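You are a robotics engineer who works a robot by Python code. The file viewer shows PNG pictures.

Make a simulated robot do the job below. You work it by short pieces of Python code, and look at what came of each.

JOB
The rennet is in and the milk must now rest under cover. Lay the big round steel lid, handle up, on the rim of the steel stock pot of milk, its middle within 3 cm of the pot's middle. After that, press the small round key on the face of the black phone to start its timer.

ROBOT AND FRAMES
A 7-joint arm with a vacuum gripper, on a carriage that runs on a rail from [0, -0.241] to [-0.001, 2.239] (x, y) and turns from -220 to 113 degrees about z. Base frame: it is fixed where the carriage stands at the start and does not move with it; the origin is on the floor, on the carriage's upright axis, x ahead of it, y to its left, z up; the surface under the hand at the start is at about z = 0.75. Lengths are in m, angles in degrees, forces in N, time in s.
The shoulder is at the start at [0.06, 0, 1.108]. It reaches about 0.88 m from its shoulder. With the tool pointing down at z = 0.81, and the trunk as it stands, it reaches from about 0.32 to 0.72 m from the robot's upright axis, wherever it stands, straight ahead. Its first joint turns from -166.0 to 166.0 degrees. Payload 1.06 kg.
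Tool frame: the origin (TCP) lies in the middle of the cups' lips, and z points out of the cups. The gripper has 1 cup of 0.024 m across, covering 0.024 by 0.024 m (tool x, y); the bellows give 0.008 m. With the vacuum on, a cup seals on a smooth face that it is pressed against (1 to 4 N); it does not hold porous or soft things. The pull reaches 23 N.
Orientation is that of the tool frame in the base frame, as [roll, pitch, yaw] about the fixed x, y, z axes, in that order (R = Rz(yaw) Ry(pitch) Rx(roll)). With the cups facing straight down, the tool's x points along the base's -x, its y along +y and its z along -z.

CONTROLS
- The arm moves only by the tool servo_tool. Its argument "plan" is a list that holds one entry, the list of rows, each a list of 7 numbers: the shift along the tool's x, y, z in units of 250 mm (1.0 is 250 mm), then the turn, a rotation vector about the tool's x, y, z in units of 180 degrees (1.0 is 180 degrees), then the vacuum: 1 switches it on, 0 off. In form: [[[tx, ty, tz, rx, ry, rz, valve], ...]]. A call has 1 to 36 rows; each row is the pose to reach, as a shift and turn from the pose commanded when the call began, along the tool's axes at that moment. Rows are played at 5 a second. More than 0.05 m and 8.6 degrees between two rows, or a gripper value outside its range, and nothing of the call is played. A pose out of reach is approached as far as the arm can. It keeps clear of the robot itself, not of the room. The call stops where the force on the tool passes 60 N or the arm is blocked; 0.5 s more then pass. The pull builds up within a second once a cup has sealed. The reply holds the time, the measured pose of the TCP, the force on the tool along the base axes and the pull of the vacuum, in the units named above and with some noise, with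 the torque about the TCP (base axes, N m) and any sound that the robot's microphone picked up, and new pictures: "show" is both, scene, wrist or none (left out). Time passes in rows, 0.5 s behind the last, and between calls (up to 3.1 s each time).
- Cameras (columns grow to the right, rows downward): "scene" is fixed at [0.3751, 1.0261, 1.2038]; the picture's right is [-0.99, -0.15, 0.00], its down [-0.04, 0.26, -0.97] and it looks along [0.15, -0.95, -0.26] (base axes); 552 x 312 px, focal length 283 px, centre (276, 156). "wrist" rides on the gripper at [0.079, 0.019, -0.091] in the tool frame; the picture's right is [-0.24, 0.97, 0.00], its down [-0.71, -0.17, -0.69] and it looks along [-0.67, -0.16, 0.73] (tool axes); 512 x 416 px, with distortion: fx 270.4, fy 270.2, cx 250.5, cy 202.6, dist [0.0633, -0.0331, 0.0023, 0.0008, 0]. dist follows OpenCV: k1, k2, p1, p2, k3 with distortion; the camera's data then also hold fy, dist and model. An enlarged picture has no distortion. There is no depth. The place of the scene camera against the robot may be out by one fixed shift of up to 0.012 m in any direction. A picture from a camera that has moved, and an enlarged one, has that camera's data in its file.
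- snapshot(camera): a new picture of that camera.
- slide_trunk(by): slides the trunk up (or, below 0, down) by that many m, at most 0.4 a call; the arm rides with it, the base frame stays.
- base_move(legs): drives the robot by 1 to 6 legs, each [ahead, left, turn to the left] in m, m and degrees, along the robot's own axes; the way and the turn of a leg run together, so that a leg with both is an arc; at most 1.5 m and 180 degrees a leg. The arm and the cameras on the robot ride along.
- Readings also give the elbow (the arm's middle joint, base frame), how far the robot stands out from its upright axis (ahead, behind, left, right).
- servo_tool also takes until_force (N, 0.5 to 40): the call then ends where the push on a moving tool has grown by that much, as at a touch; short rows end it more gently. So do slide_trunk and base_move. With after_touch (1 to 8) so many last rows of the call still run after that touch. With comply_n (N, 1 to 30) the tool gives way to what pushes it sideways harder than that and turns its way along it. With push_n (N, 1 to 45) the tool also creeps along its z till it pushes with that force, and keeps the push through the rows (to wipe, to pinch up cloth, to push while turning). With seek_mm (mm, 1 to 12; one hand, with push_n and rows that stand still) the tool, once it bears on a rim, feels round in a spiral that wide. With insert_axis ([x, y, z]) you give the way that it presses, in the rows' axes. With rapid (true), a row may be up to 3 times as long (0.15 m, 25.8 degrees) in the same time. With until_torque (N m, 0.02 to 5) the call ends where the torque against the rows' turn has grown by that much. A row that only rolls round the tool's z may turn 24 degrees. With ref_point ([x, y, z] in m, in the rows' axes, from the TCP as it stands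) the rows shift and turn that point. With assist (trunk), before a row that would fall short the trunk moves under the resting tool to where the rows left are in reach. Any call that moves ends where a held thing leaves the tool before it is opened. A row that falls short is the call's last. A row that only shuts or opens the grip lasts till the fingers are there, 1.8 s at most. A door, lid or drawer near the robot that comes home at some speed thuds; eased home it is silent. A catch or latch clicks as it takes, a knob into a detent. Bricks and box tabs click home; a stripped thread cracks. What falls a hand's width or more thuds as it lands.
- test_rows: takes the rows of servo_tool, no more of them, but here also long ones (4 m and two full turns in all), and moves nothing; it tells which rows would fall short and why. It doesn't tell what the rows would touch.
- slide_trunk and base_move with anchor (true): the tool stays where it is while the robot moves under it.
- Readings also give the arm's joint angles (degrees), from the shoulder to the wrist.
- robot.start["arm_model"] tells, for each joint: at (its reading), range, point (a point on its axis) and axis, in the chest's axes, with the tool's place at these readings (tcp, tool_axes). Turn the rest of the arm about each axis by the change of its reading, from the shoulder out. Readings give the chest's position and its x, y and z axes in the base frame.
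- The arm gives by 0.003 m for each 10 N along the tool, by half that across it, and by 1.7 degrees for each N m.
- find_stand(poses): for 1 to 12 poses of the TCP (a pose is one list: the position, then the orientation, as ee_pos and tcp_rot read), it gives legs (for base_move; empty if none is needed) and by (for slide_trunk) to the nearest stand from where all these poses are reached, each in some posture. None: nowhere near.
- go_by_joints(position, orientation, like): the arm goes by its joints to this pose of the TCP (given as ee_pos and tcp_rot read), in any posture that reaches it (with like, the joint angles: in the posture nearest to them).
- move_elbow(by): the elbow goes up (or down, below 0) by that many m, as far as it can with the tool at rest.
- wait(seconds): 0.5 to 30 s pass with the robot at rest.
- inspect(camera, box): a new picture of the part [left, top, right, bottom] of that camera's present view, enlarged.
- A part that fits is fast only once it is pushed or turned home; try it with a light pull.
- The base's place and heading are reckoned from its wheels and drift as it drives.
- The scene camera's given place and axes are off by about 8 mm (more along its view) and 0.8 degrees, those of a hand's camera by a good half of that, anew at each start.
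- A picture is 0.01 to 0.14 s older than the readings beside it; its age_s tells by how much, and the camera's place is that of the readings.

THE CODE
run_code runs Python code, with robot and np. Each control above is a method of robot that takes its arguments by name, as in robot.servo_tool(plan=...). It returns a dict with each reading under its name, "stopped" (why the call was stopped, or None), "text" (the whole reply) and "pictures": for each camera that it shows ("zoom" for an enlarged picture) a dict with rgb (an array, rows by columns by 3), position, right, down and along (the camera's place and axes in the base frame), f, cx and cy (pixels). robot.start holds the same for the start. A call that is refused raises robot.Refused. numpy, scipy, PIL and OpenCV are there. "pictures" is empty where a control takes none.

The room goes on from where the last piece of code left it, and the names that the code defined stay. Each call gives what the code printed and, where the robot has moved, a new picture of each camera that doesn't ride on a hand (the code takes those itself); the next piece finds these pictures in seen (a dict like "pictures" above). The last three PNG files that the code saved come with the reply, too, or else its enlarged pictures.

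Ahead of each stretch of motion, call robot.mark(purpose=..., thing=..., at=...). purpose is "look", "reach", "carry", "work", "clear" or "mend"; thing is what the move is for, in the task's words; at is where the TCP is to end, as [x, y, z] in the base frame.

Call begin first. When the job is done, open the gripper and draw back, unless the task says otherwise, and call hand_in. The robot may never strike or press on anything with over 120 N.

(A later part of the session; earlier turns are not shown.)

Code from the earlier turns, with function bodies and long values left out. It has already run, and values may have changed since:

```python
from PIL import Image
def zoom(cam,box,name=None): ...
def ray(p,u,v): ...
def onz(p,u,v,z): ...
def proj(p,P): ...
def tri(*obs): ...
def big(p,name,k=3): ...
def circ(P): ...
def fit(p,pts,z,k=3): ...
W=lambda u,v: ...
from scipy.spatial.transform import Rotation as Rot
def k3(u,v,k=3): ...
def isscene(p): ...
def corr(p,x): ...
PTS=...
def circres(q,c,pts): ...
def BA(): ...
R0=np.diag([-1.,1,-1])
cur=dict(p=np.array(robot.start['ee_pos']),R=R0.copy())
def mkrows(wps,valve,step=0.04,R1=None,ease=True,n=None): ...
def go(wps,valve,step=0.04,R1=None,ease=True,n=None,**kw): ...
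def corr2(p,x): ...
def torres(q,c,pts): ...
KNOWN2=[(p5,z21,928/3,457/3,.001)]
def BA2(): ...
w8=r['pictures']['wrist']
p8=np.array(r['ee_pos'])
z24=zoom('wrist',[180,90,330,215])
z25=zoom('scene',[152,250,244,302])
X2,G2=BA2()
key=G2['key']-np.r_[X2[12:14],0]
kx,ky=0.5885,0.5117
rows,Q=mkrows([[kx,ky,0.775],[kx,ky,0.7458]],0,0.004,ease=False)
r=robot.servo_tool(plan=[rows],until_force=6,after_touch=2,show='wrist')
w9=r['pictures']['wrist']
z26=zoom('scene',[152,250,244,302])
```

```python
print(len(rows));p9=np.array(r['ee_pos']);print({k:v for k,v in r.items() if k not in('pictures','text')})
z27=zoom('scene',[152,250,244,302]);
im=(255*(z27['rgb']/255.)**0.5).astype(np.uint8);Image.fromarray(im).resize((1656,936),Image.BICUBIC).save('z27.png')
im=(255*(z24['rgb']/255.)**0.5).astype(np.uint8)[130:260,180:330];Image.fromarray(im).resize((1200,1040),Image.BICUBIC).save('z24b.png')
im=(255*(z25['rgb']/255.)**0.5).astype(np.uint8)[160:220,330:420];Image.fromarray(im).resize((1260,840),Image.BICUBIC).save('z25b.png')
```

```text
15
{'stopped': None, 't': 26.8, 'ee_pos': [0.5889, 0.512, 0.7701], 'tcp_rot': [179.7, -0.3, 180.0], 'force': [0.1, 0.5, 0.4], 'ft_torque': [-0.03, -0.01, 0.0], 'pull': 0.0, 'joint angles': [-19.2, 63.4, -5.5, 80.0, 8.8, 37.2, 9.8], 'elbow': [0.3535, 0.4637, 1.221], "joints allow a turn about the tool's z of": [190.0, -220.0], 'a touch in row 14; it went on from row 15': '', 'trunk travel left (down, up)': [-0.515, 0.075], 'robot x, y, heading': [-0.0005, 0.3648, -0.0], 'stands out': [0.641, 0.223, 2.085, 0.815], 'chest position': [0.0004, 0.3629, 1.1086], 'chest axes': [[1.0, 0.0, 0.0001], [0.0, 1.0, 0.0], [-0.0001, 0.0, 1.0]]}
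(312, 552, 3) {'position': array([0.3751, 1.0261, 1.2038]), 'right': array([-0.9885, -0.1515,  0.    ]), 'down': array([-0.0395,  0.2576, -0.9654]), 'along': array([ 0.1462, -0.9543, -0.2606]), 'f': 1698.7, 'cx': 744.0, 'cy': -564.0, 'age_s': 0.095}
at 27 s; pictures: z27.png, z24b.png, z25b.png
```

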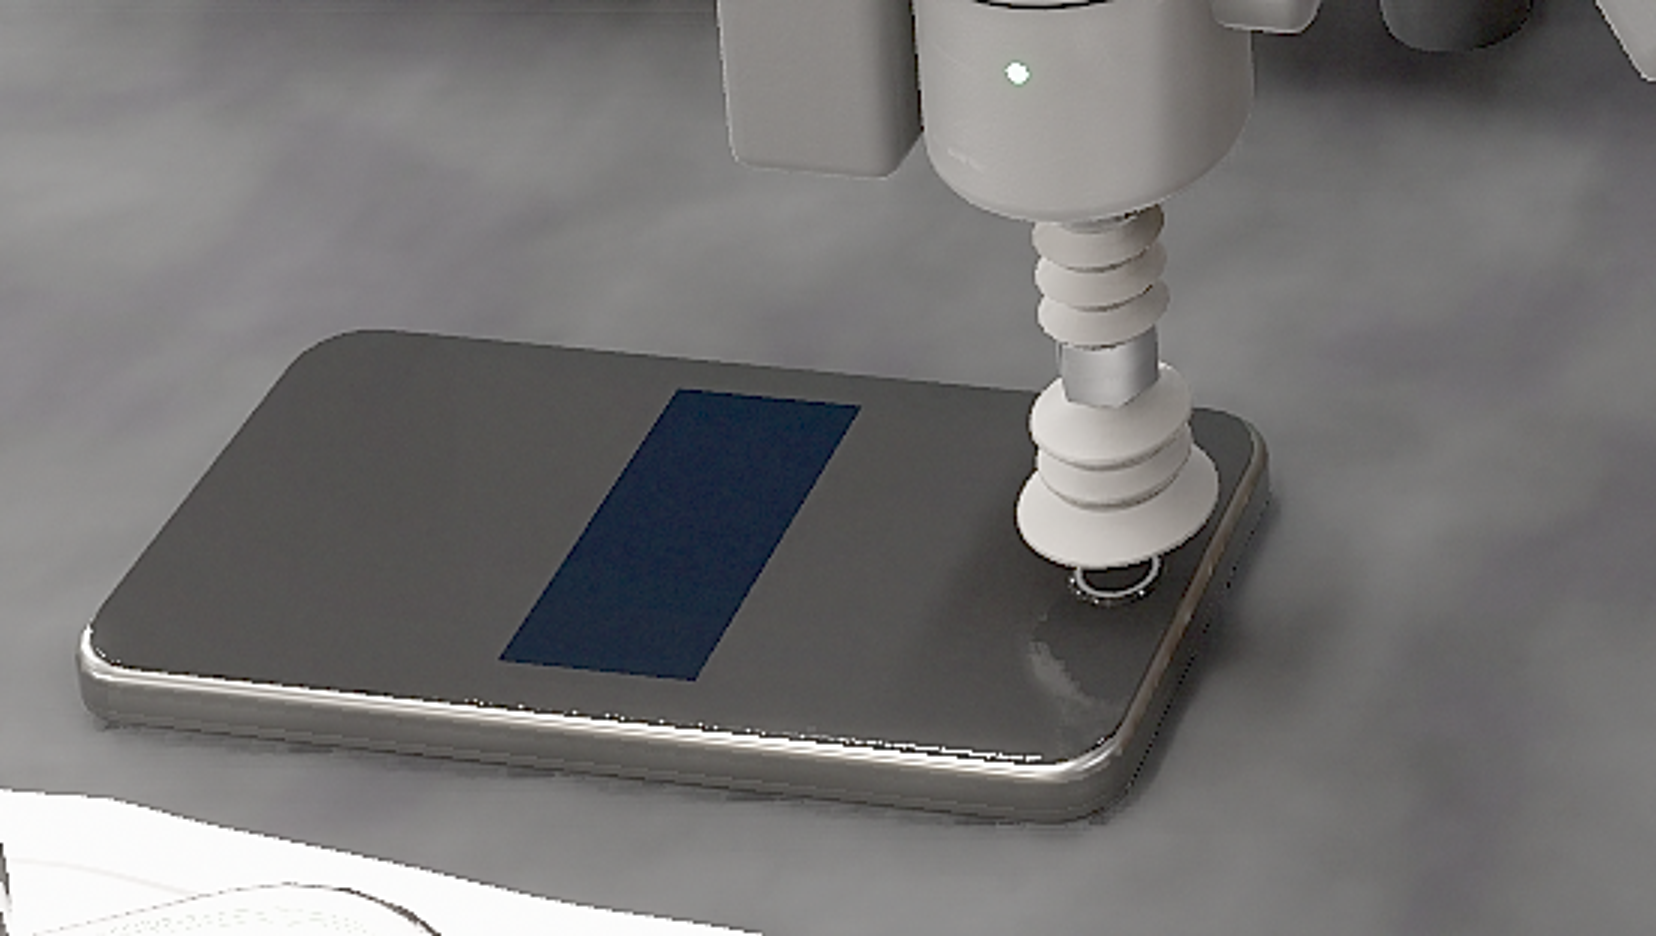

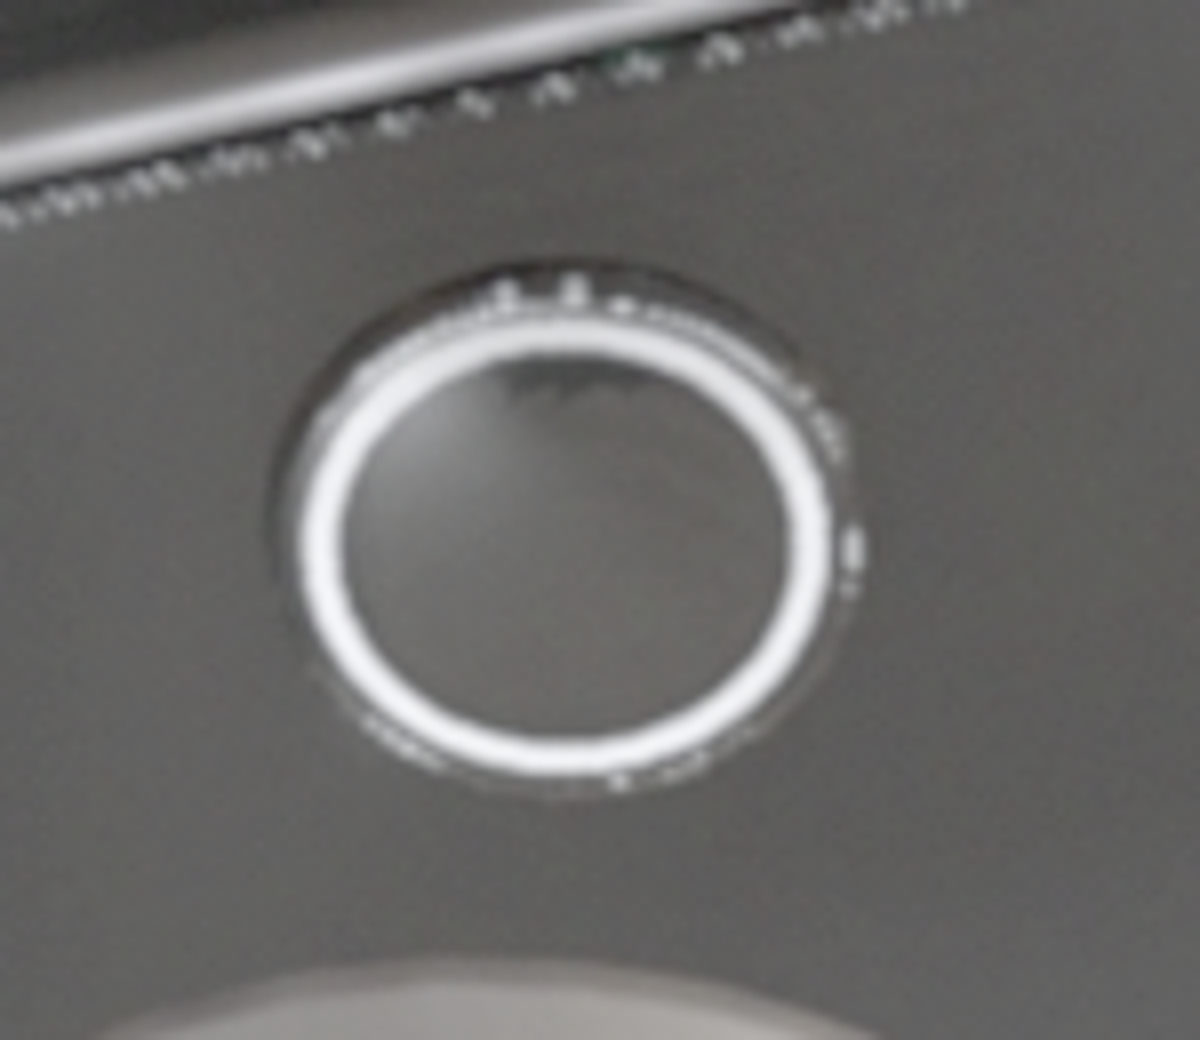

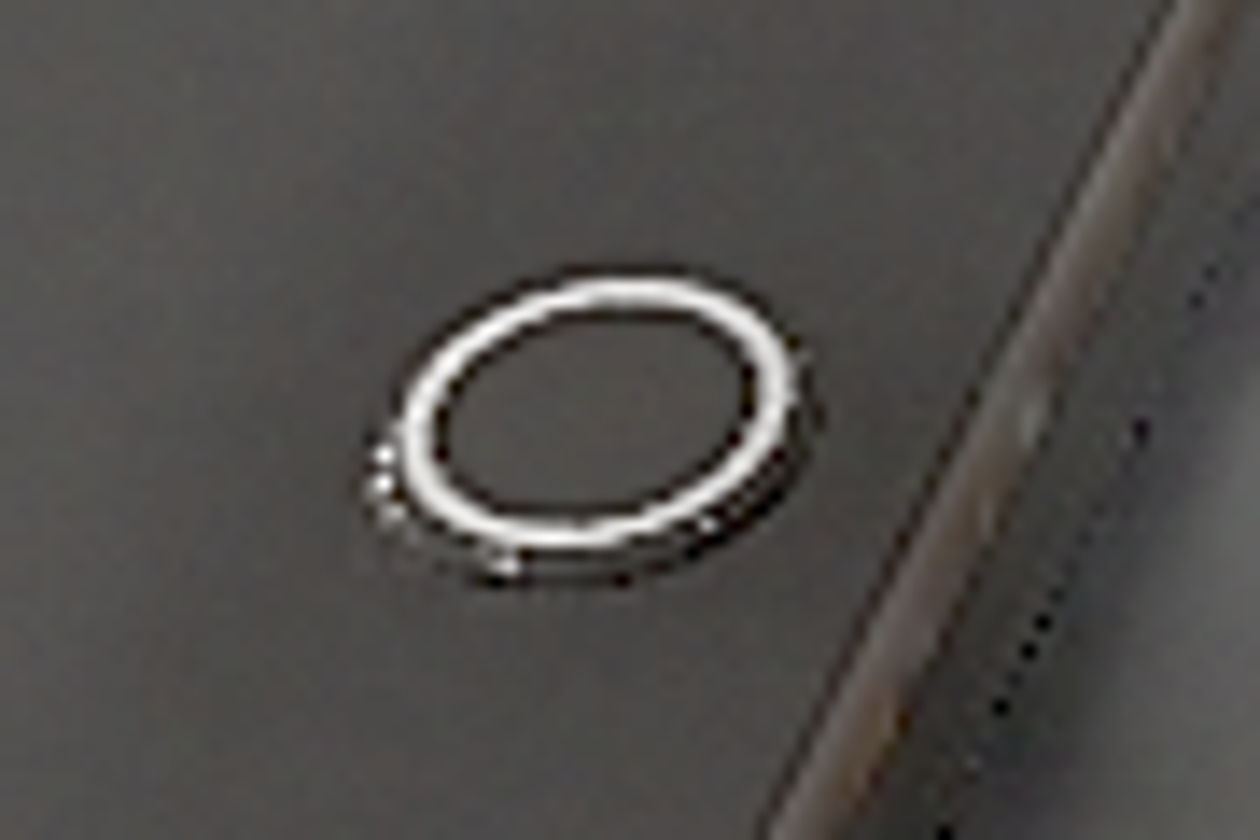

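```python
cur['p']=p9.copy();cur['R']=Rot.from_euler('xyz',[179.7,-0.3,180],degrees=True).as_matrix()
th=np.radians(25);R1=Rot.from_rotvec([-th,0,0]).as_matrix()@R0;zt=R1[:,2];print(zt)
low=np.array([0,np.cos(th),-np.sin(th)]);con=key-0.012*low;pre=con-0.010*zt;print(con,pre)
rows,Q=mkrows([pre],0,R1=R1,n=6);t=robot.test_rows(plan=[rows]);print(t['text']);assert 'every row' in t['text'] and zt[1]<0
robot.mark(purpose='mend',thing='small round key of the black phone',at=[float(a) for a in con])
r=go([pre],0,R1=R1,n=6,show='wrist');p10=np.array(r['ee_pos']);R10=Rot.from_euler('xyz',r['tcp_rot'],degrees=True).as_matrix()
big(r['pictures']['wrist'],'w10.png',2)
z28=zoom('scene',[152,250,244,302]);big(z28,'z28.png',3)
```

```text
[ 0.     -0.4226 -0.9063]
[0.5892 0.5008 0.7637] [0.5892 0.505  0.7728]
every row is in reach
t: 28.2
ee_pos: [0.5898, 0.5051, 0.7732]
tcp_rot: [-154.8, -0.1, 179.9]
force: [0.4, -1.0, -0.5]
ft_torque: [0.02, -0.04, 0.01]
pull: 0.2
joint angles: [-36.6, 71.3, -22.3, 70.9, -1.6, 51.1, 28.0]
elbow: [0.3321, 0.5492, 1.1822]
joints allow a turn about the tool's z of: [170.0, -230.0]
trunk travel left (down, up): [-0.515, 0.075]
robot x, y, heading: [-0.0005, 0.3648, -0.0]
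stands out: [0.646, 0.223, 2.085, 0.815]
chest position: [0.0001, 0.3634, 1.1085]
chest axes: [[1.0, 0.0, 0.0], [0.0, 1.0, -0.0001], [0.0, 0.0001, 1.0]]
(312, 552, 3) {'position': array([0.3751, 1.0261, 1.2038]), 'right': array([-0.9885, -0.1515,  0.    ]), 'down': array([-0.0395,  0.2576, -0.9654]), 'along': array([ 0.1462, -0.9543, -0.2606]), 'f': 1698.7, 'cx': 744.0, 'cy': -564.0, 'age_s': 0.076}
at 28 s; pictures: scene, w10.png, z28.png
```

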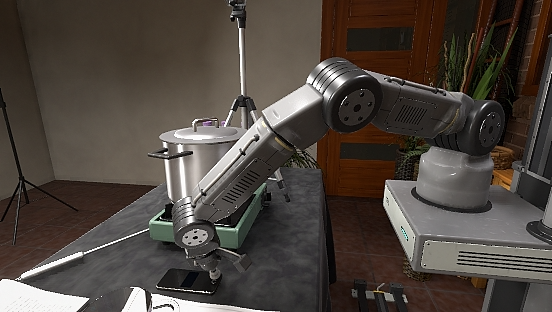

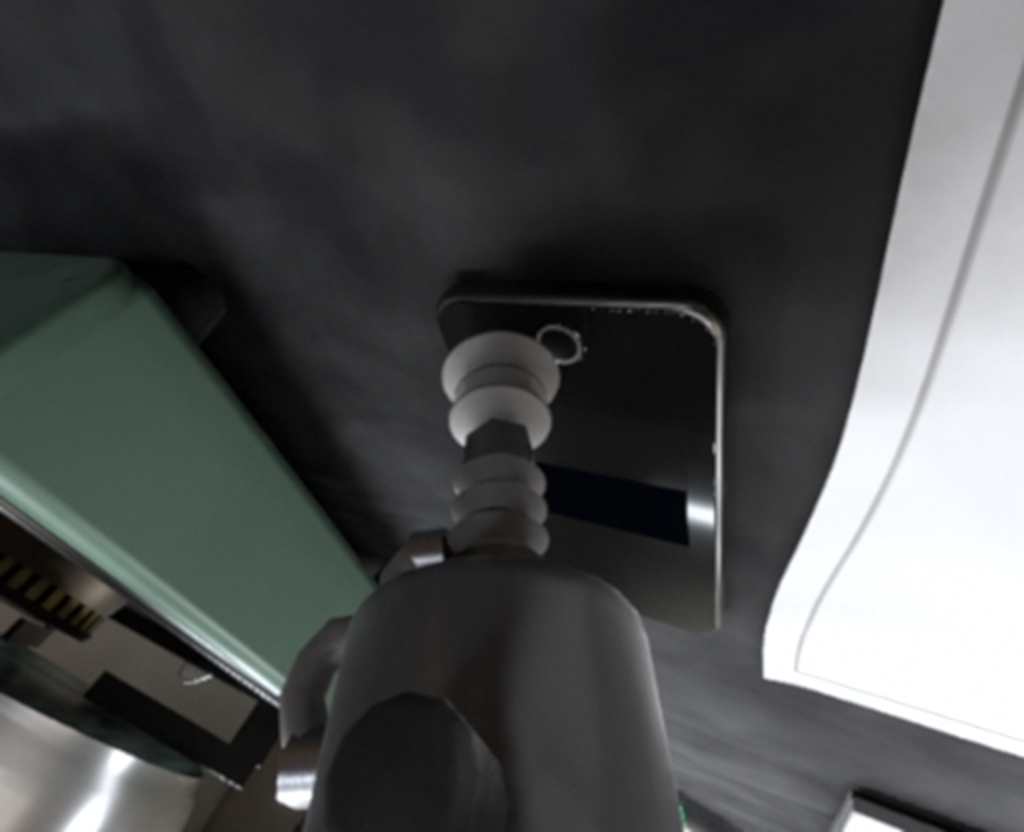

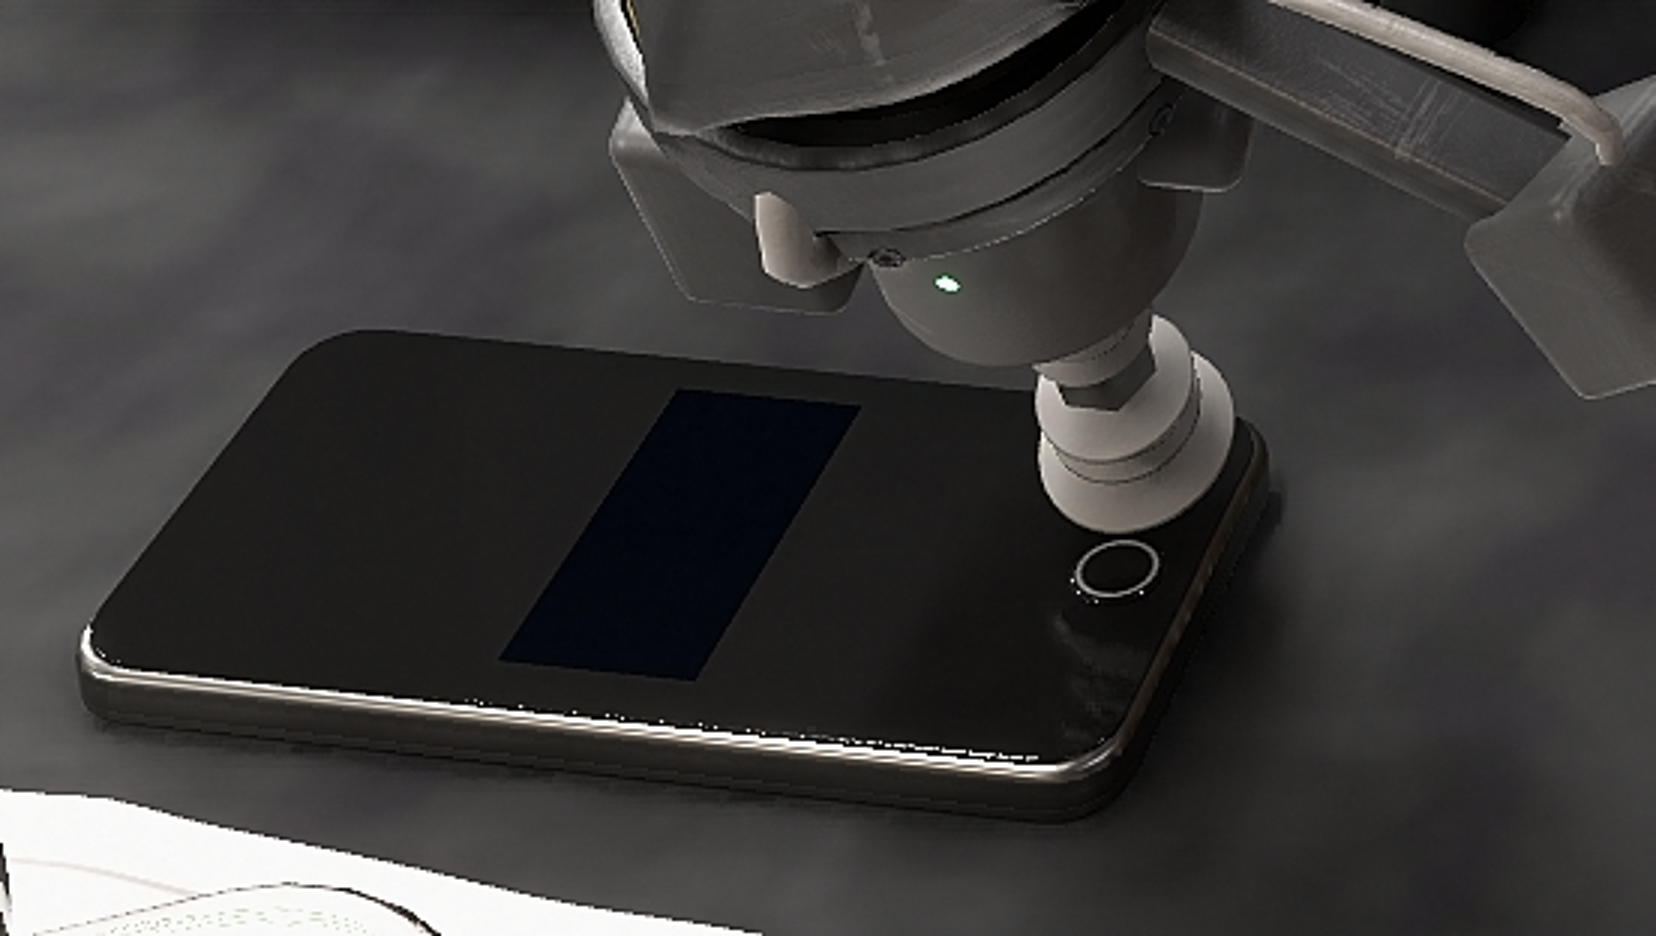

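```python
w10=r['pictures']['wrist'];w10['moved']=True
k2=onz(corr2(w10,X2),560/2,344/2,key[2])-np.r_[X2[12:14],0];print(k2,R10.T@(k2-p10))
cur['p']=p10.copy();cur['R']=R10
robot.mark(purpose='work',thing='small round key of the black phone',at=[float(a) for a in con])
r=go([con+np.array([0,0.0005,0])+0.019*zt],0,0.003,ease=False,until_force=9,show='wrist')
big(r['pictures']['wrist'],'w11.png',2)
z29=zoom('scene',[152,250,244,302]);big(z29,'z29.png',3)
```

```text
[0.5893 0.5115 0.7587] [0.0005 0.012  0.0104]
t: 30.6
ee_pos: [0.5898, 0.4959, 0.7564]
tcp_rot: [-155.0, 0.1, 179.9]
force: [-0.1, -1.0, 6.2]
ft_torque: [0.09, 0.01, 0.03]
pull: 0.0
joint angles: [-35.5, 73.2, -22.0, 70.4, -1.5, 49.5, 27.9]
elbow: [0.3324, 0.5425, 1.1724]
joints allow a turn about the tool's z of: [170.0, -230.0]
trunk travel left (down, up): [-0.515, 0.075]
robot x, y, heading: [-0.0018, 0.362, 0.0]
stands out: [0.646, 0.223, 2.085, 0.815]
chest position: [-0.0002, 0.3631, 1.1084]
chest axes: [[1.0, 0.0001, 0.0003], [-0.0001, 1.0, 0.0002], [-0.0003, -0.0002, 1.0]]
heard: click
stopped in row 10: the force on the tool changed by as much as was asked; the commanded pose now lies on the row's line, as far along as the tool got
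(312, 552, 3) {'position': array([0.3751, 1.0261, 1.2038]), 'right': array([-0.9885, -0.1515,  0.    ]), 'down': array([-0.0395,  0.2576, -0.9654]), 'along': array([ 0.1462, -0.9543, -0.2606]), 'f': 1698.7, 'cx': 744.0, 'cy': -564.0, 'age_s': 0.083}
at 31 s; pictures: scene, w11.png, z29.png
```

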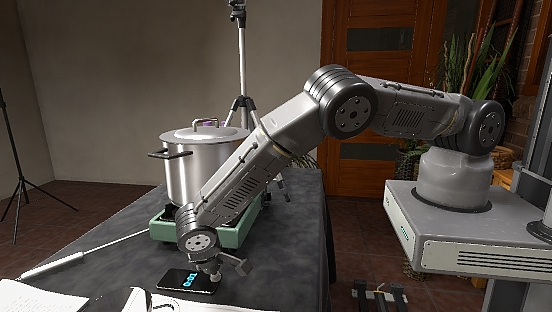

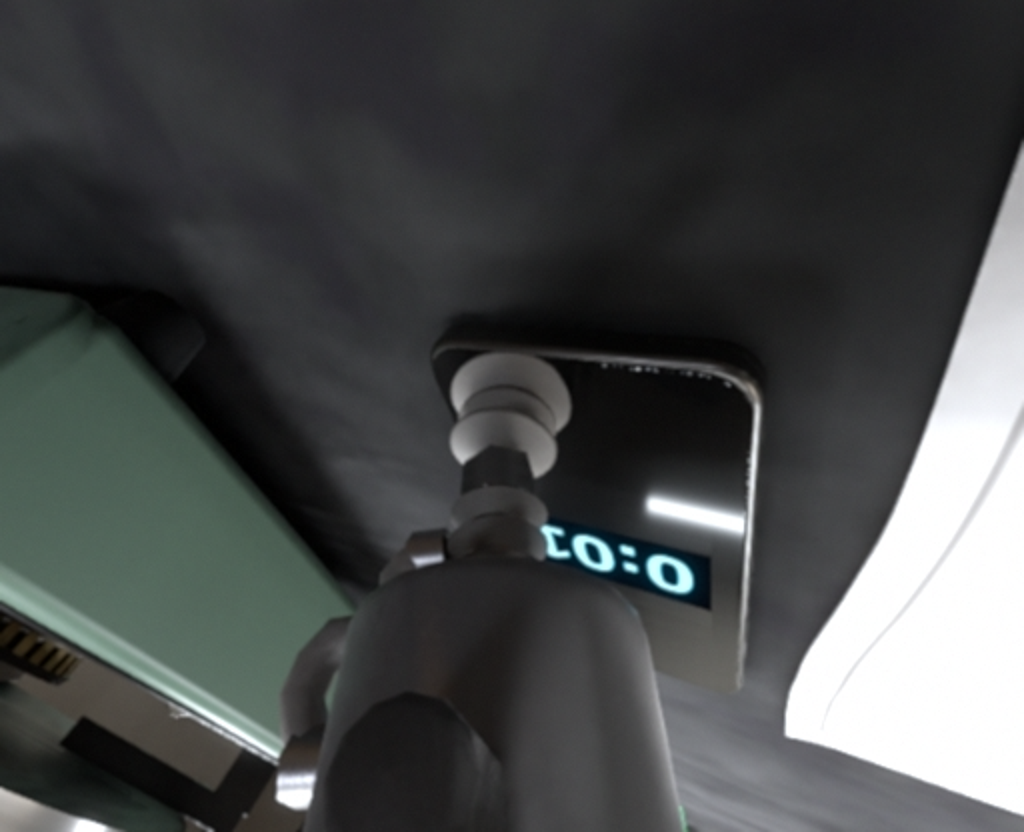

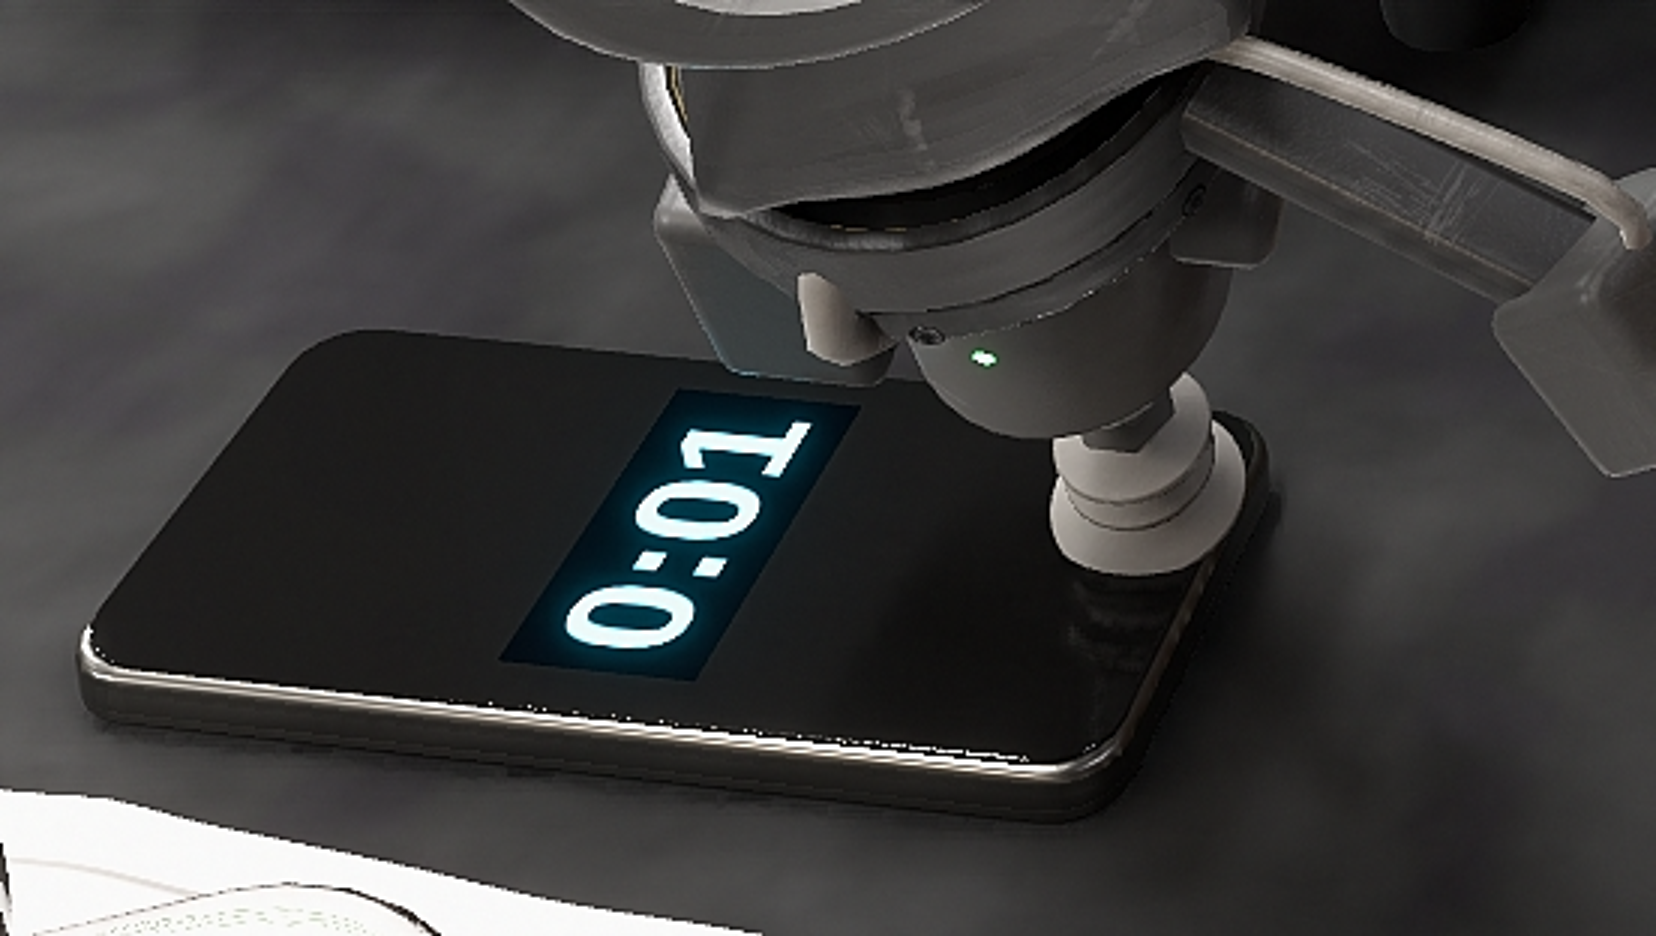

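```python
end=[0.53,0.53,0.93]
robot.mark(purpose='clear',thing='black phone',at=end)
r=go([cur['p']-0.04*zt,end],0,0.04)
z30=zoom('scene',[152,250,244,302]);big(z30,'z30.png',2)
z31=zoom('scene',[150,100,260,162]);big(z31,'z31.png',2)
big(robot.snapshot(camera='scene')['pictures']['scene'],'s2.png',3)
```

```text
t: 32.6
ee_pos: [0.5283, 0.5311, 0.9281]
tcp_rot: [-154.8, -0.1, 179.9]
force: [-0.2, 0.4, -0.1]
ft_torque: [0.02, -0.07, 0.0]
pull: 0.1
joint angles: [-46.1, 46.6, -25.2, 90.3, -5.2, 57.7, 29.7]
elbow: [0.2555, 0.5428, 1.3098]
joints allow a turn about the tool's z of: [180.0, -230.0]
trunk travel left (down, up): [-0.515, 0.075]
robot x, y, heading: [-0.0018, 0.3619, 0.0]
stands out: [0.584, 0.223, 2.085, 0.815]
chest position: [0.0001, 0.3632, 1.1084]
chest axes: [[1.0, 0.0, 0.0], [0.0, 1.0, 0.0], [0.0, 0.0, 1.0]]
(312, 552, 3) {'position': array([0.3751, 1.0261, 1.2038]), 'right': array([-0.9885, -0.1515,  0.    ]), 'down': array([-0.0395,  0.2576, -0.9654]), 'along': array([ 0.1462, -0.9543, -0.2606]), 'f': 1698.7, 'cx': 744.0, 'cy': -564.0, 'age_s': 0.103}
(312, 552, 3) {'position': array([0.3751, 1.0261, 1.2038]), 'right': array([-0.9885, -0.1515,  0.    ]), 'down': array([-0.0395,  0.2576, -0.9654]), 'along': array([ 0.1462, -0.9543, -0.2606]), 'f': 1420.7, 'cx': 632.3, 'cy': 281.5, 'age_s': 0.103}
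at 33 s; pictures: scene, z30.png, z31.png, s2.png
```

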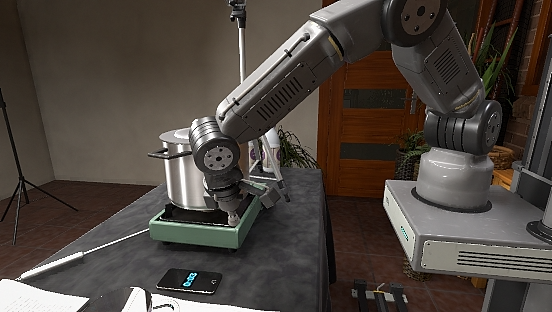

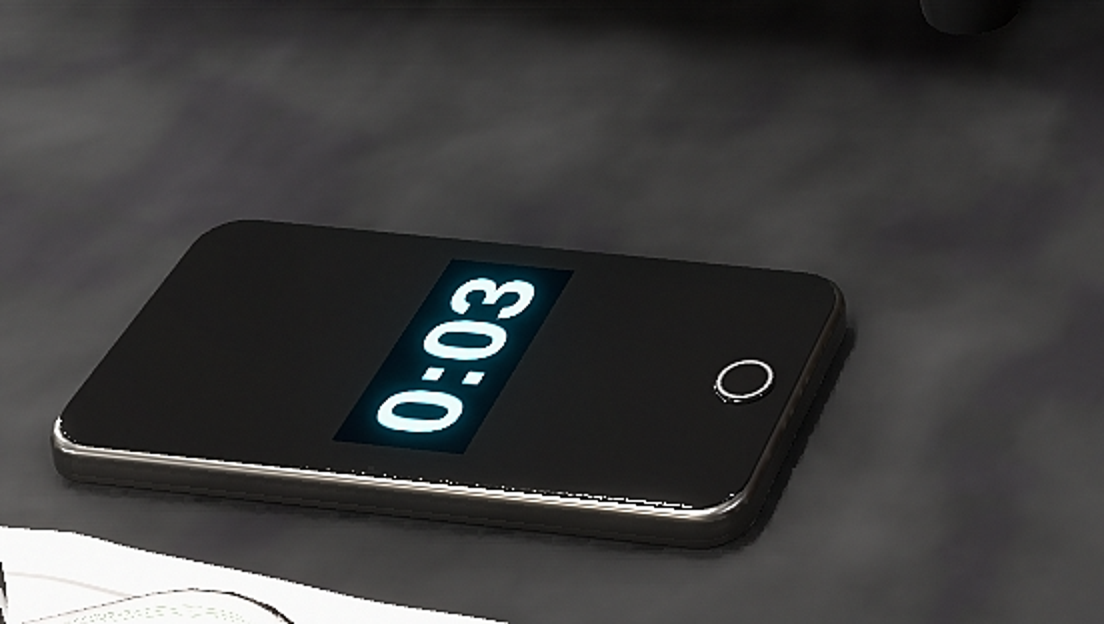

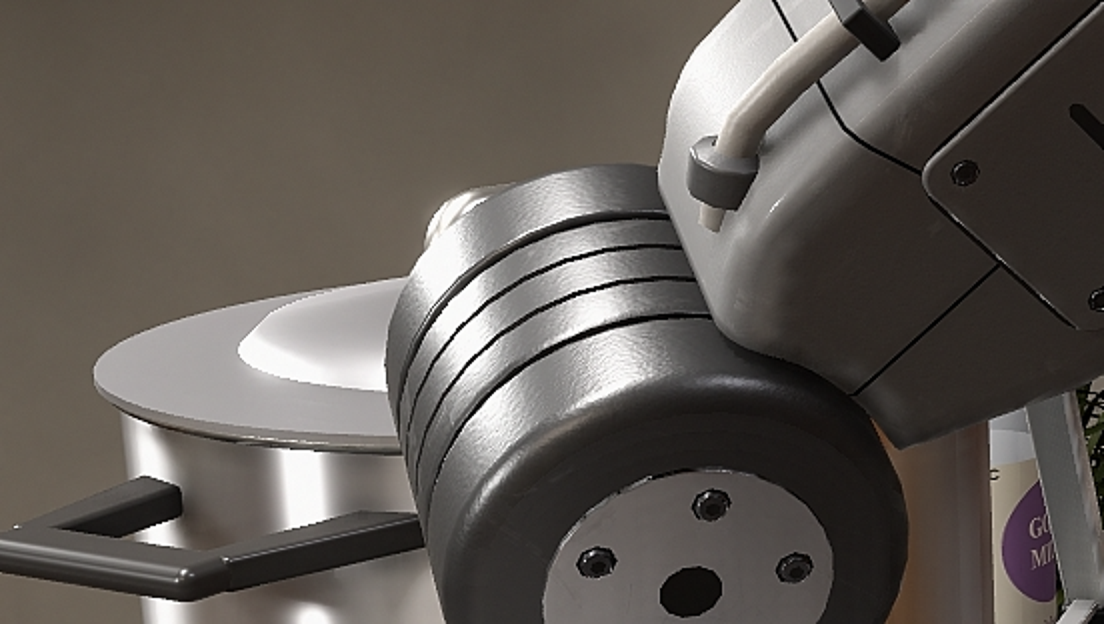

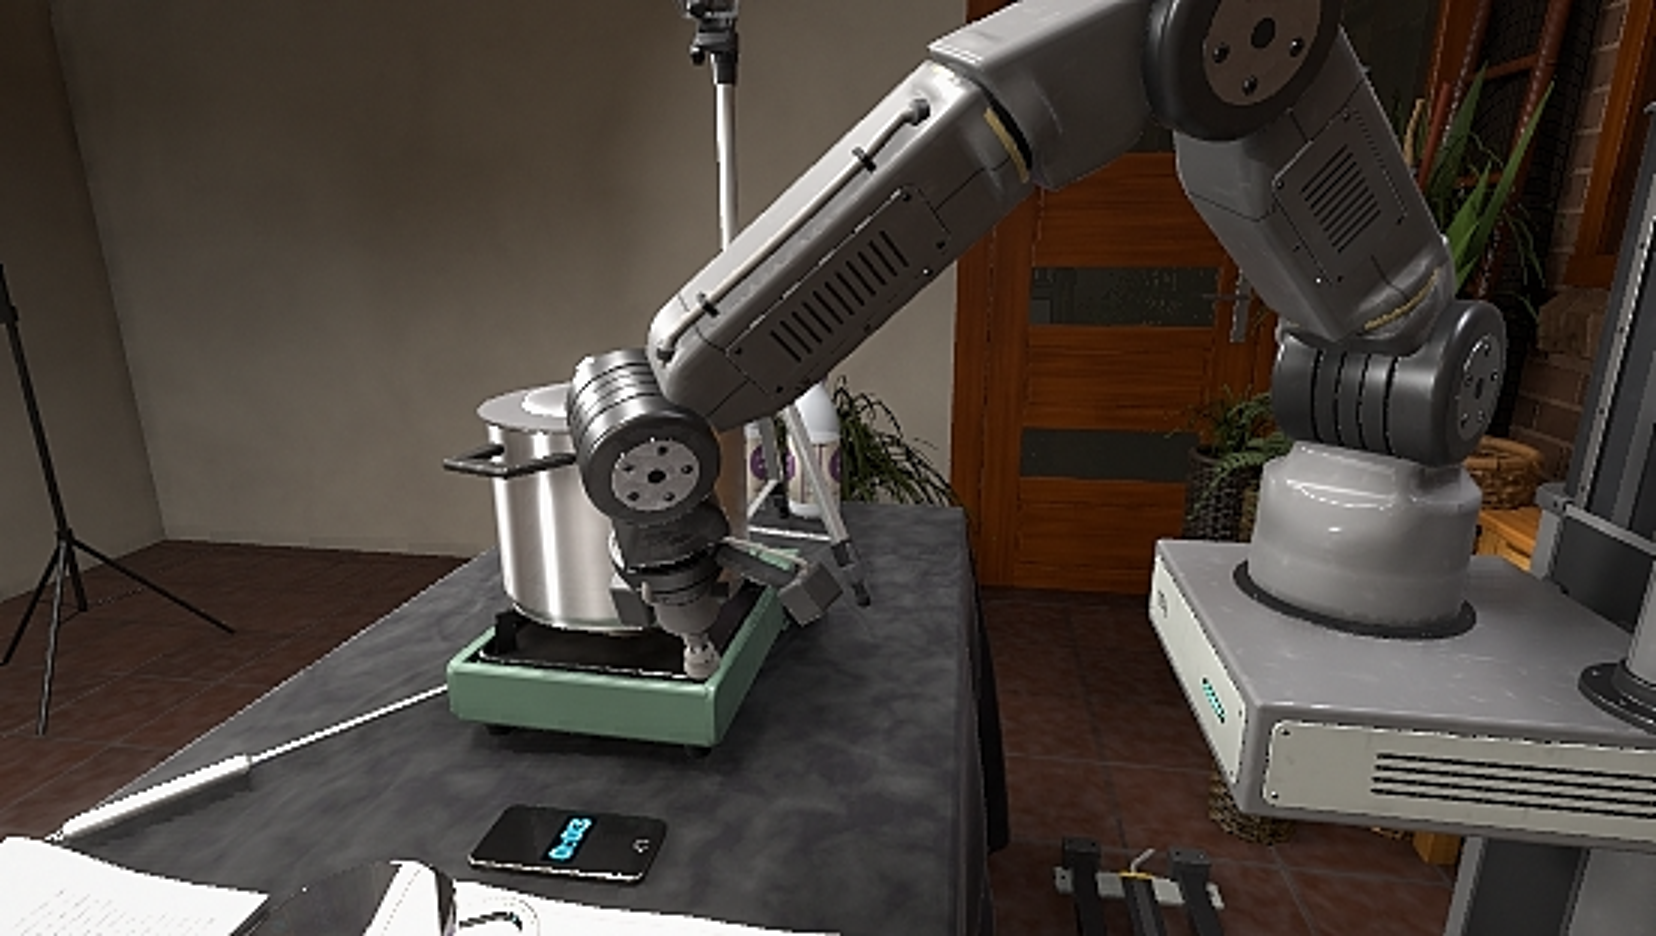

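Request:
hand_in()

```text
Handed in.
```

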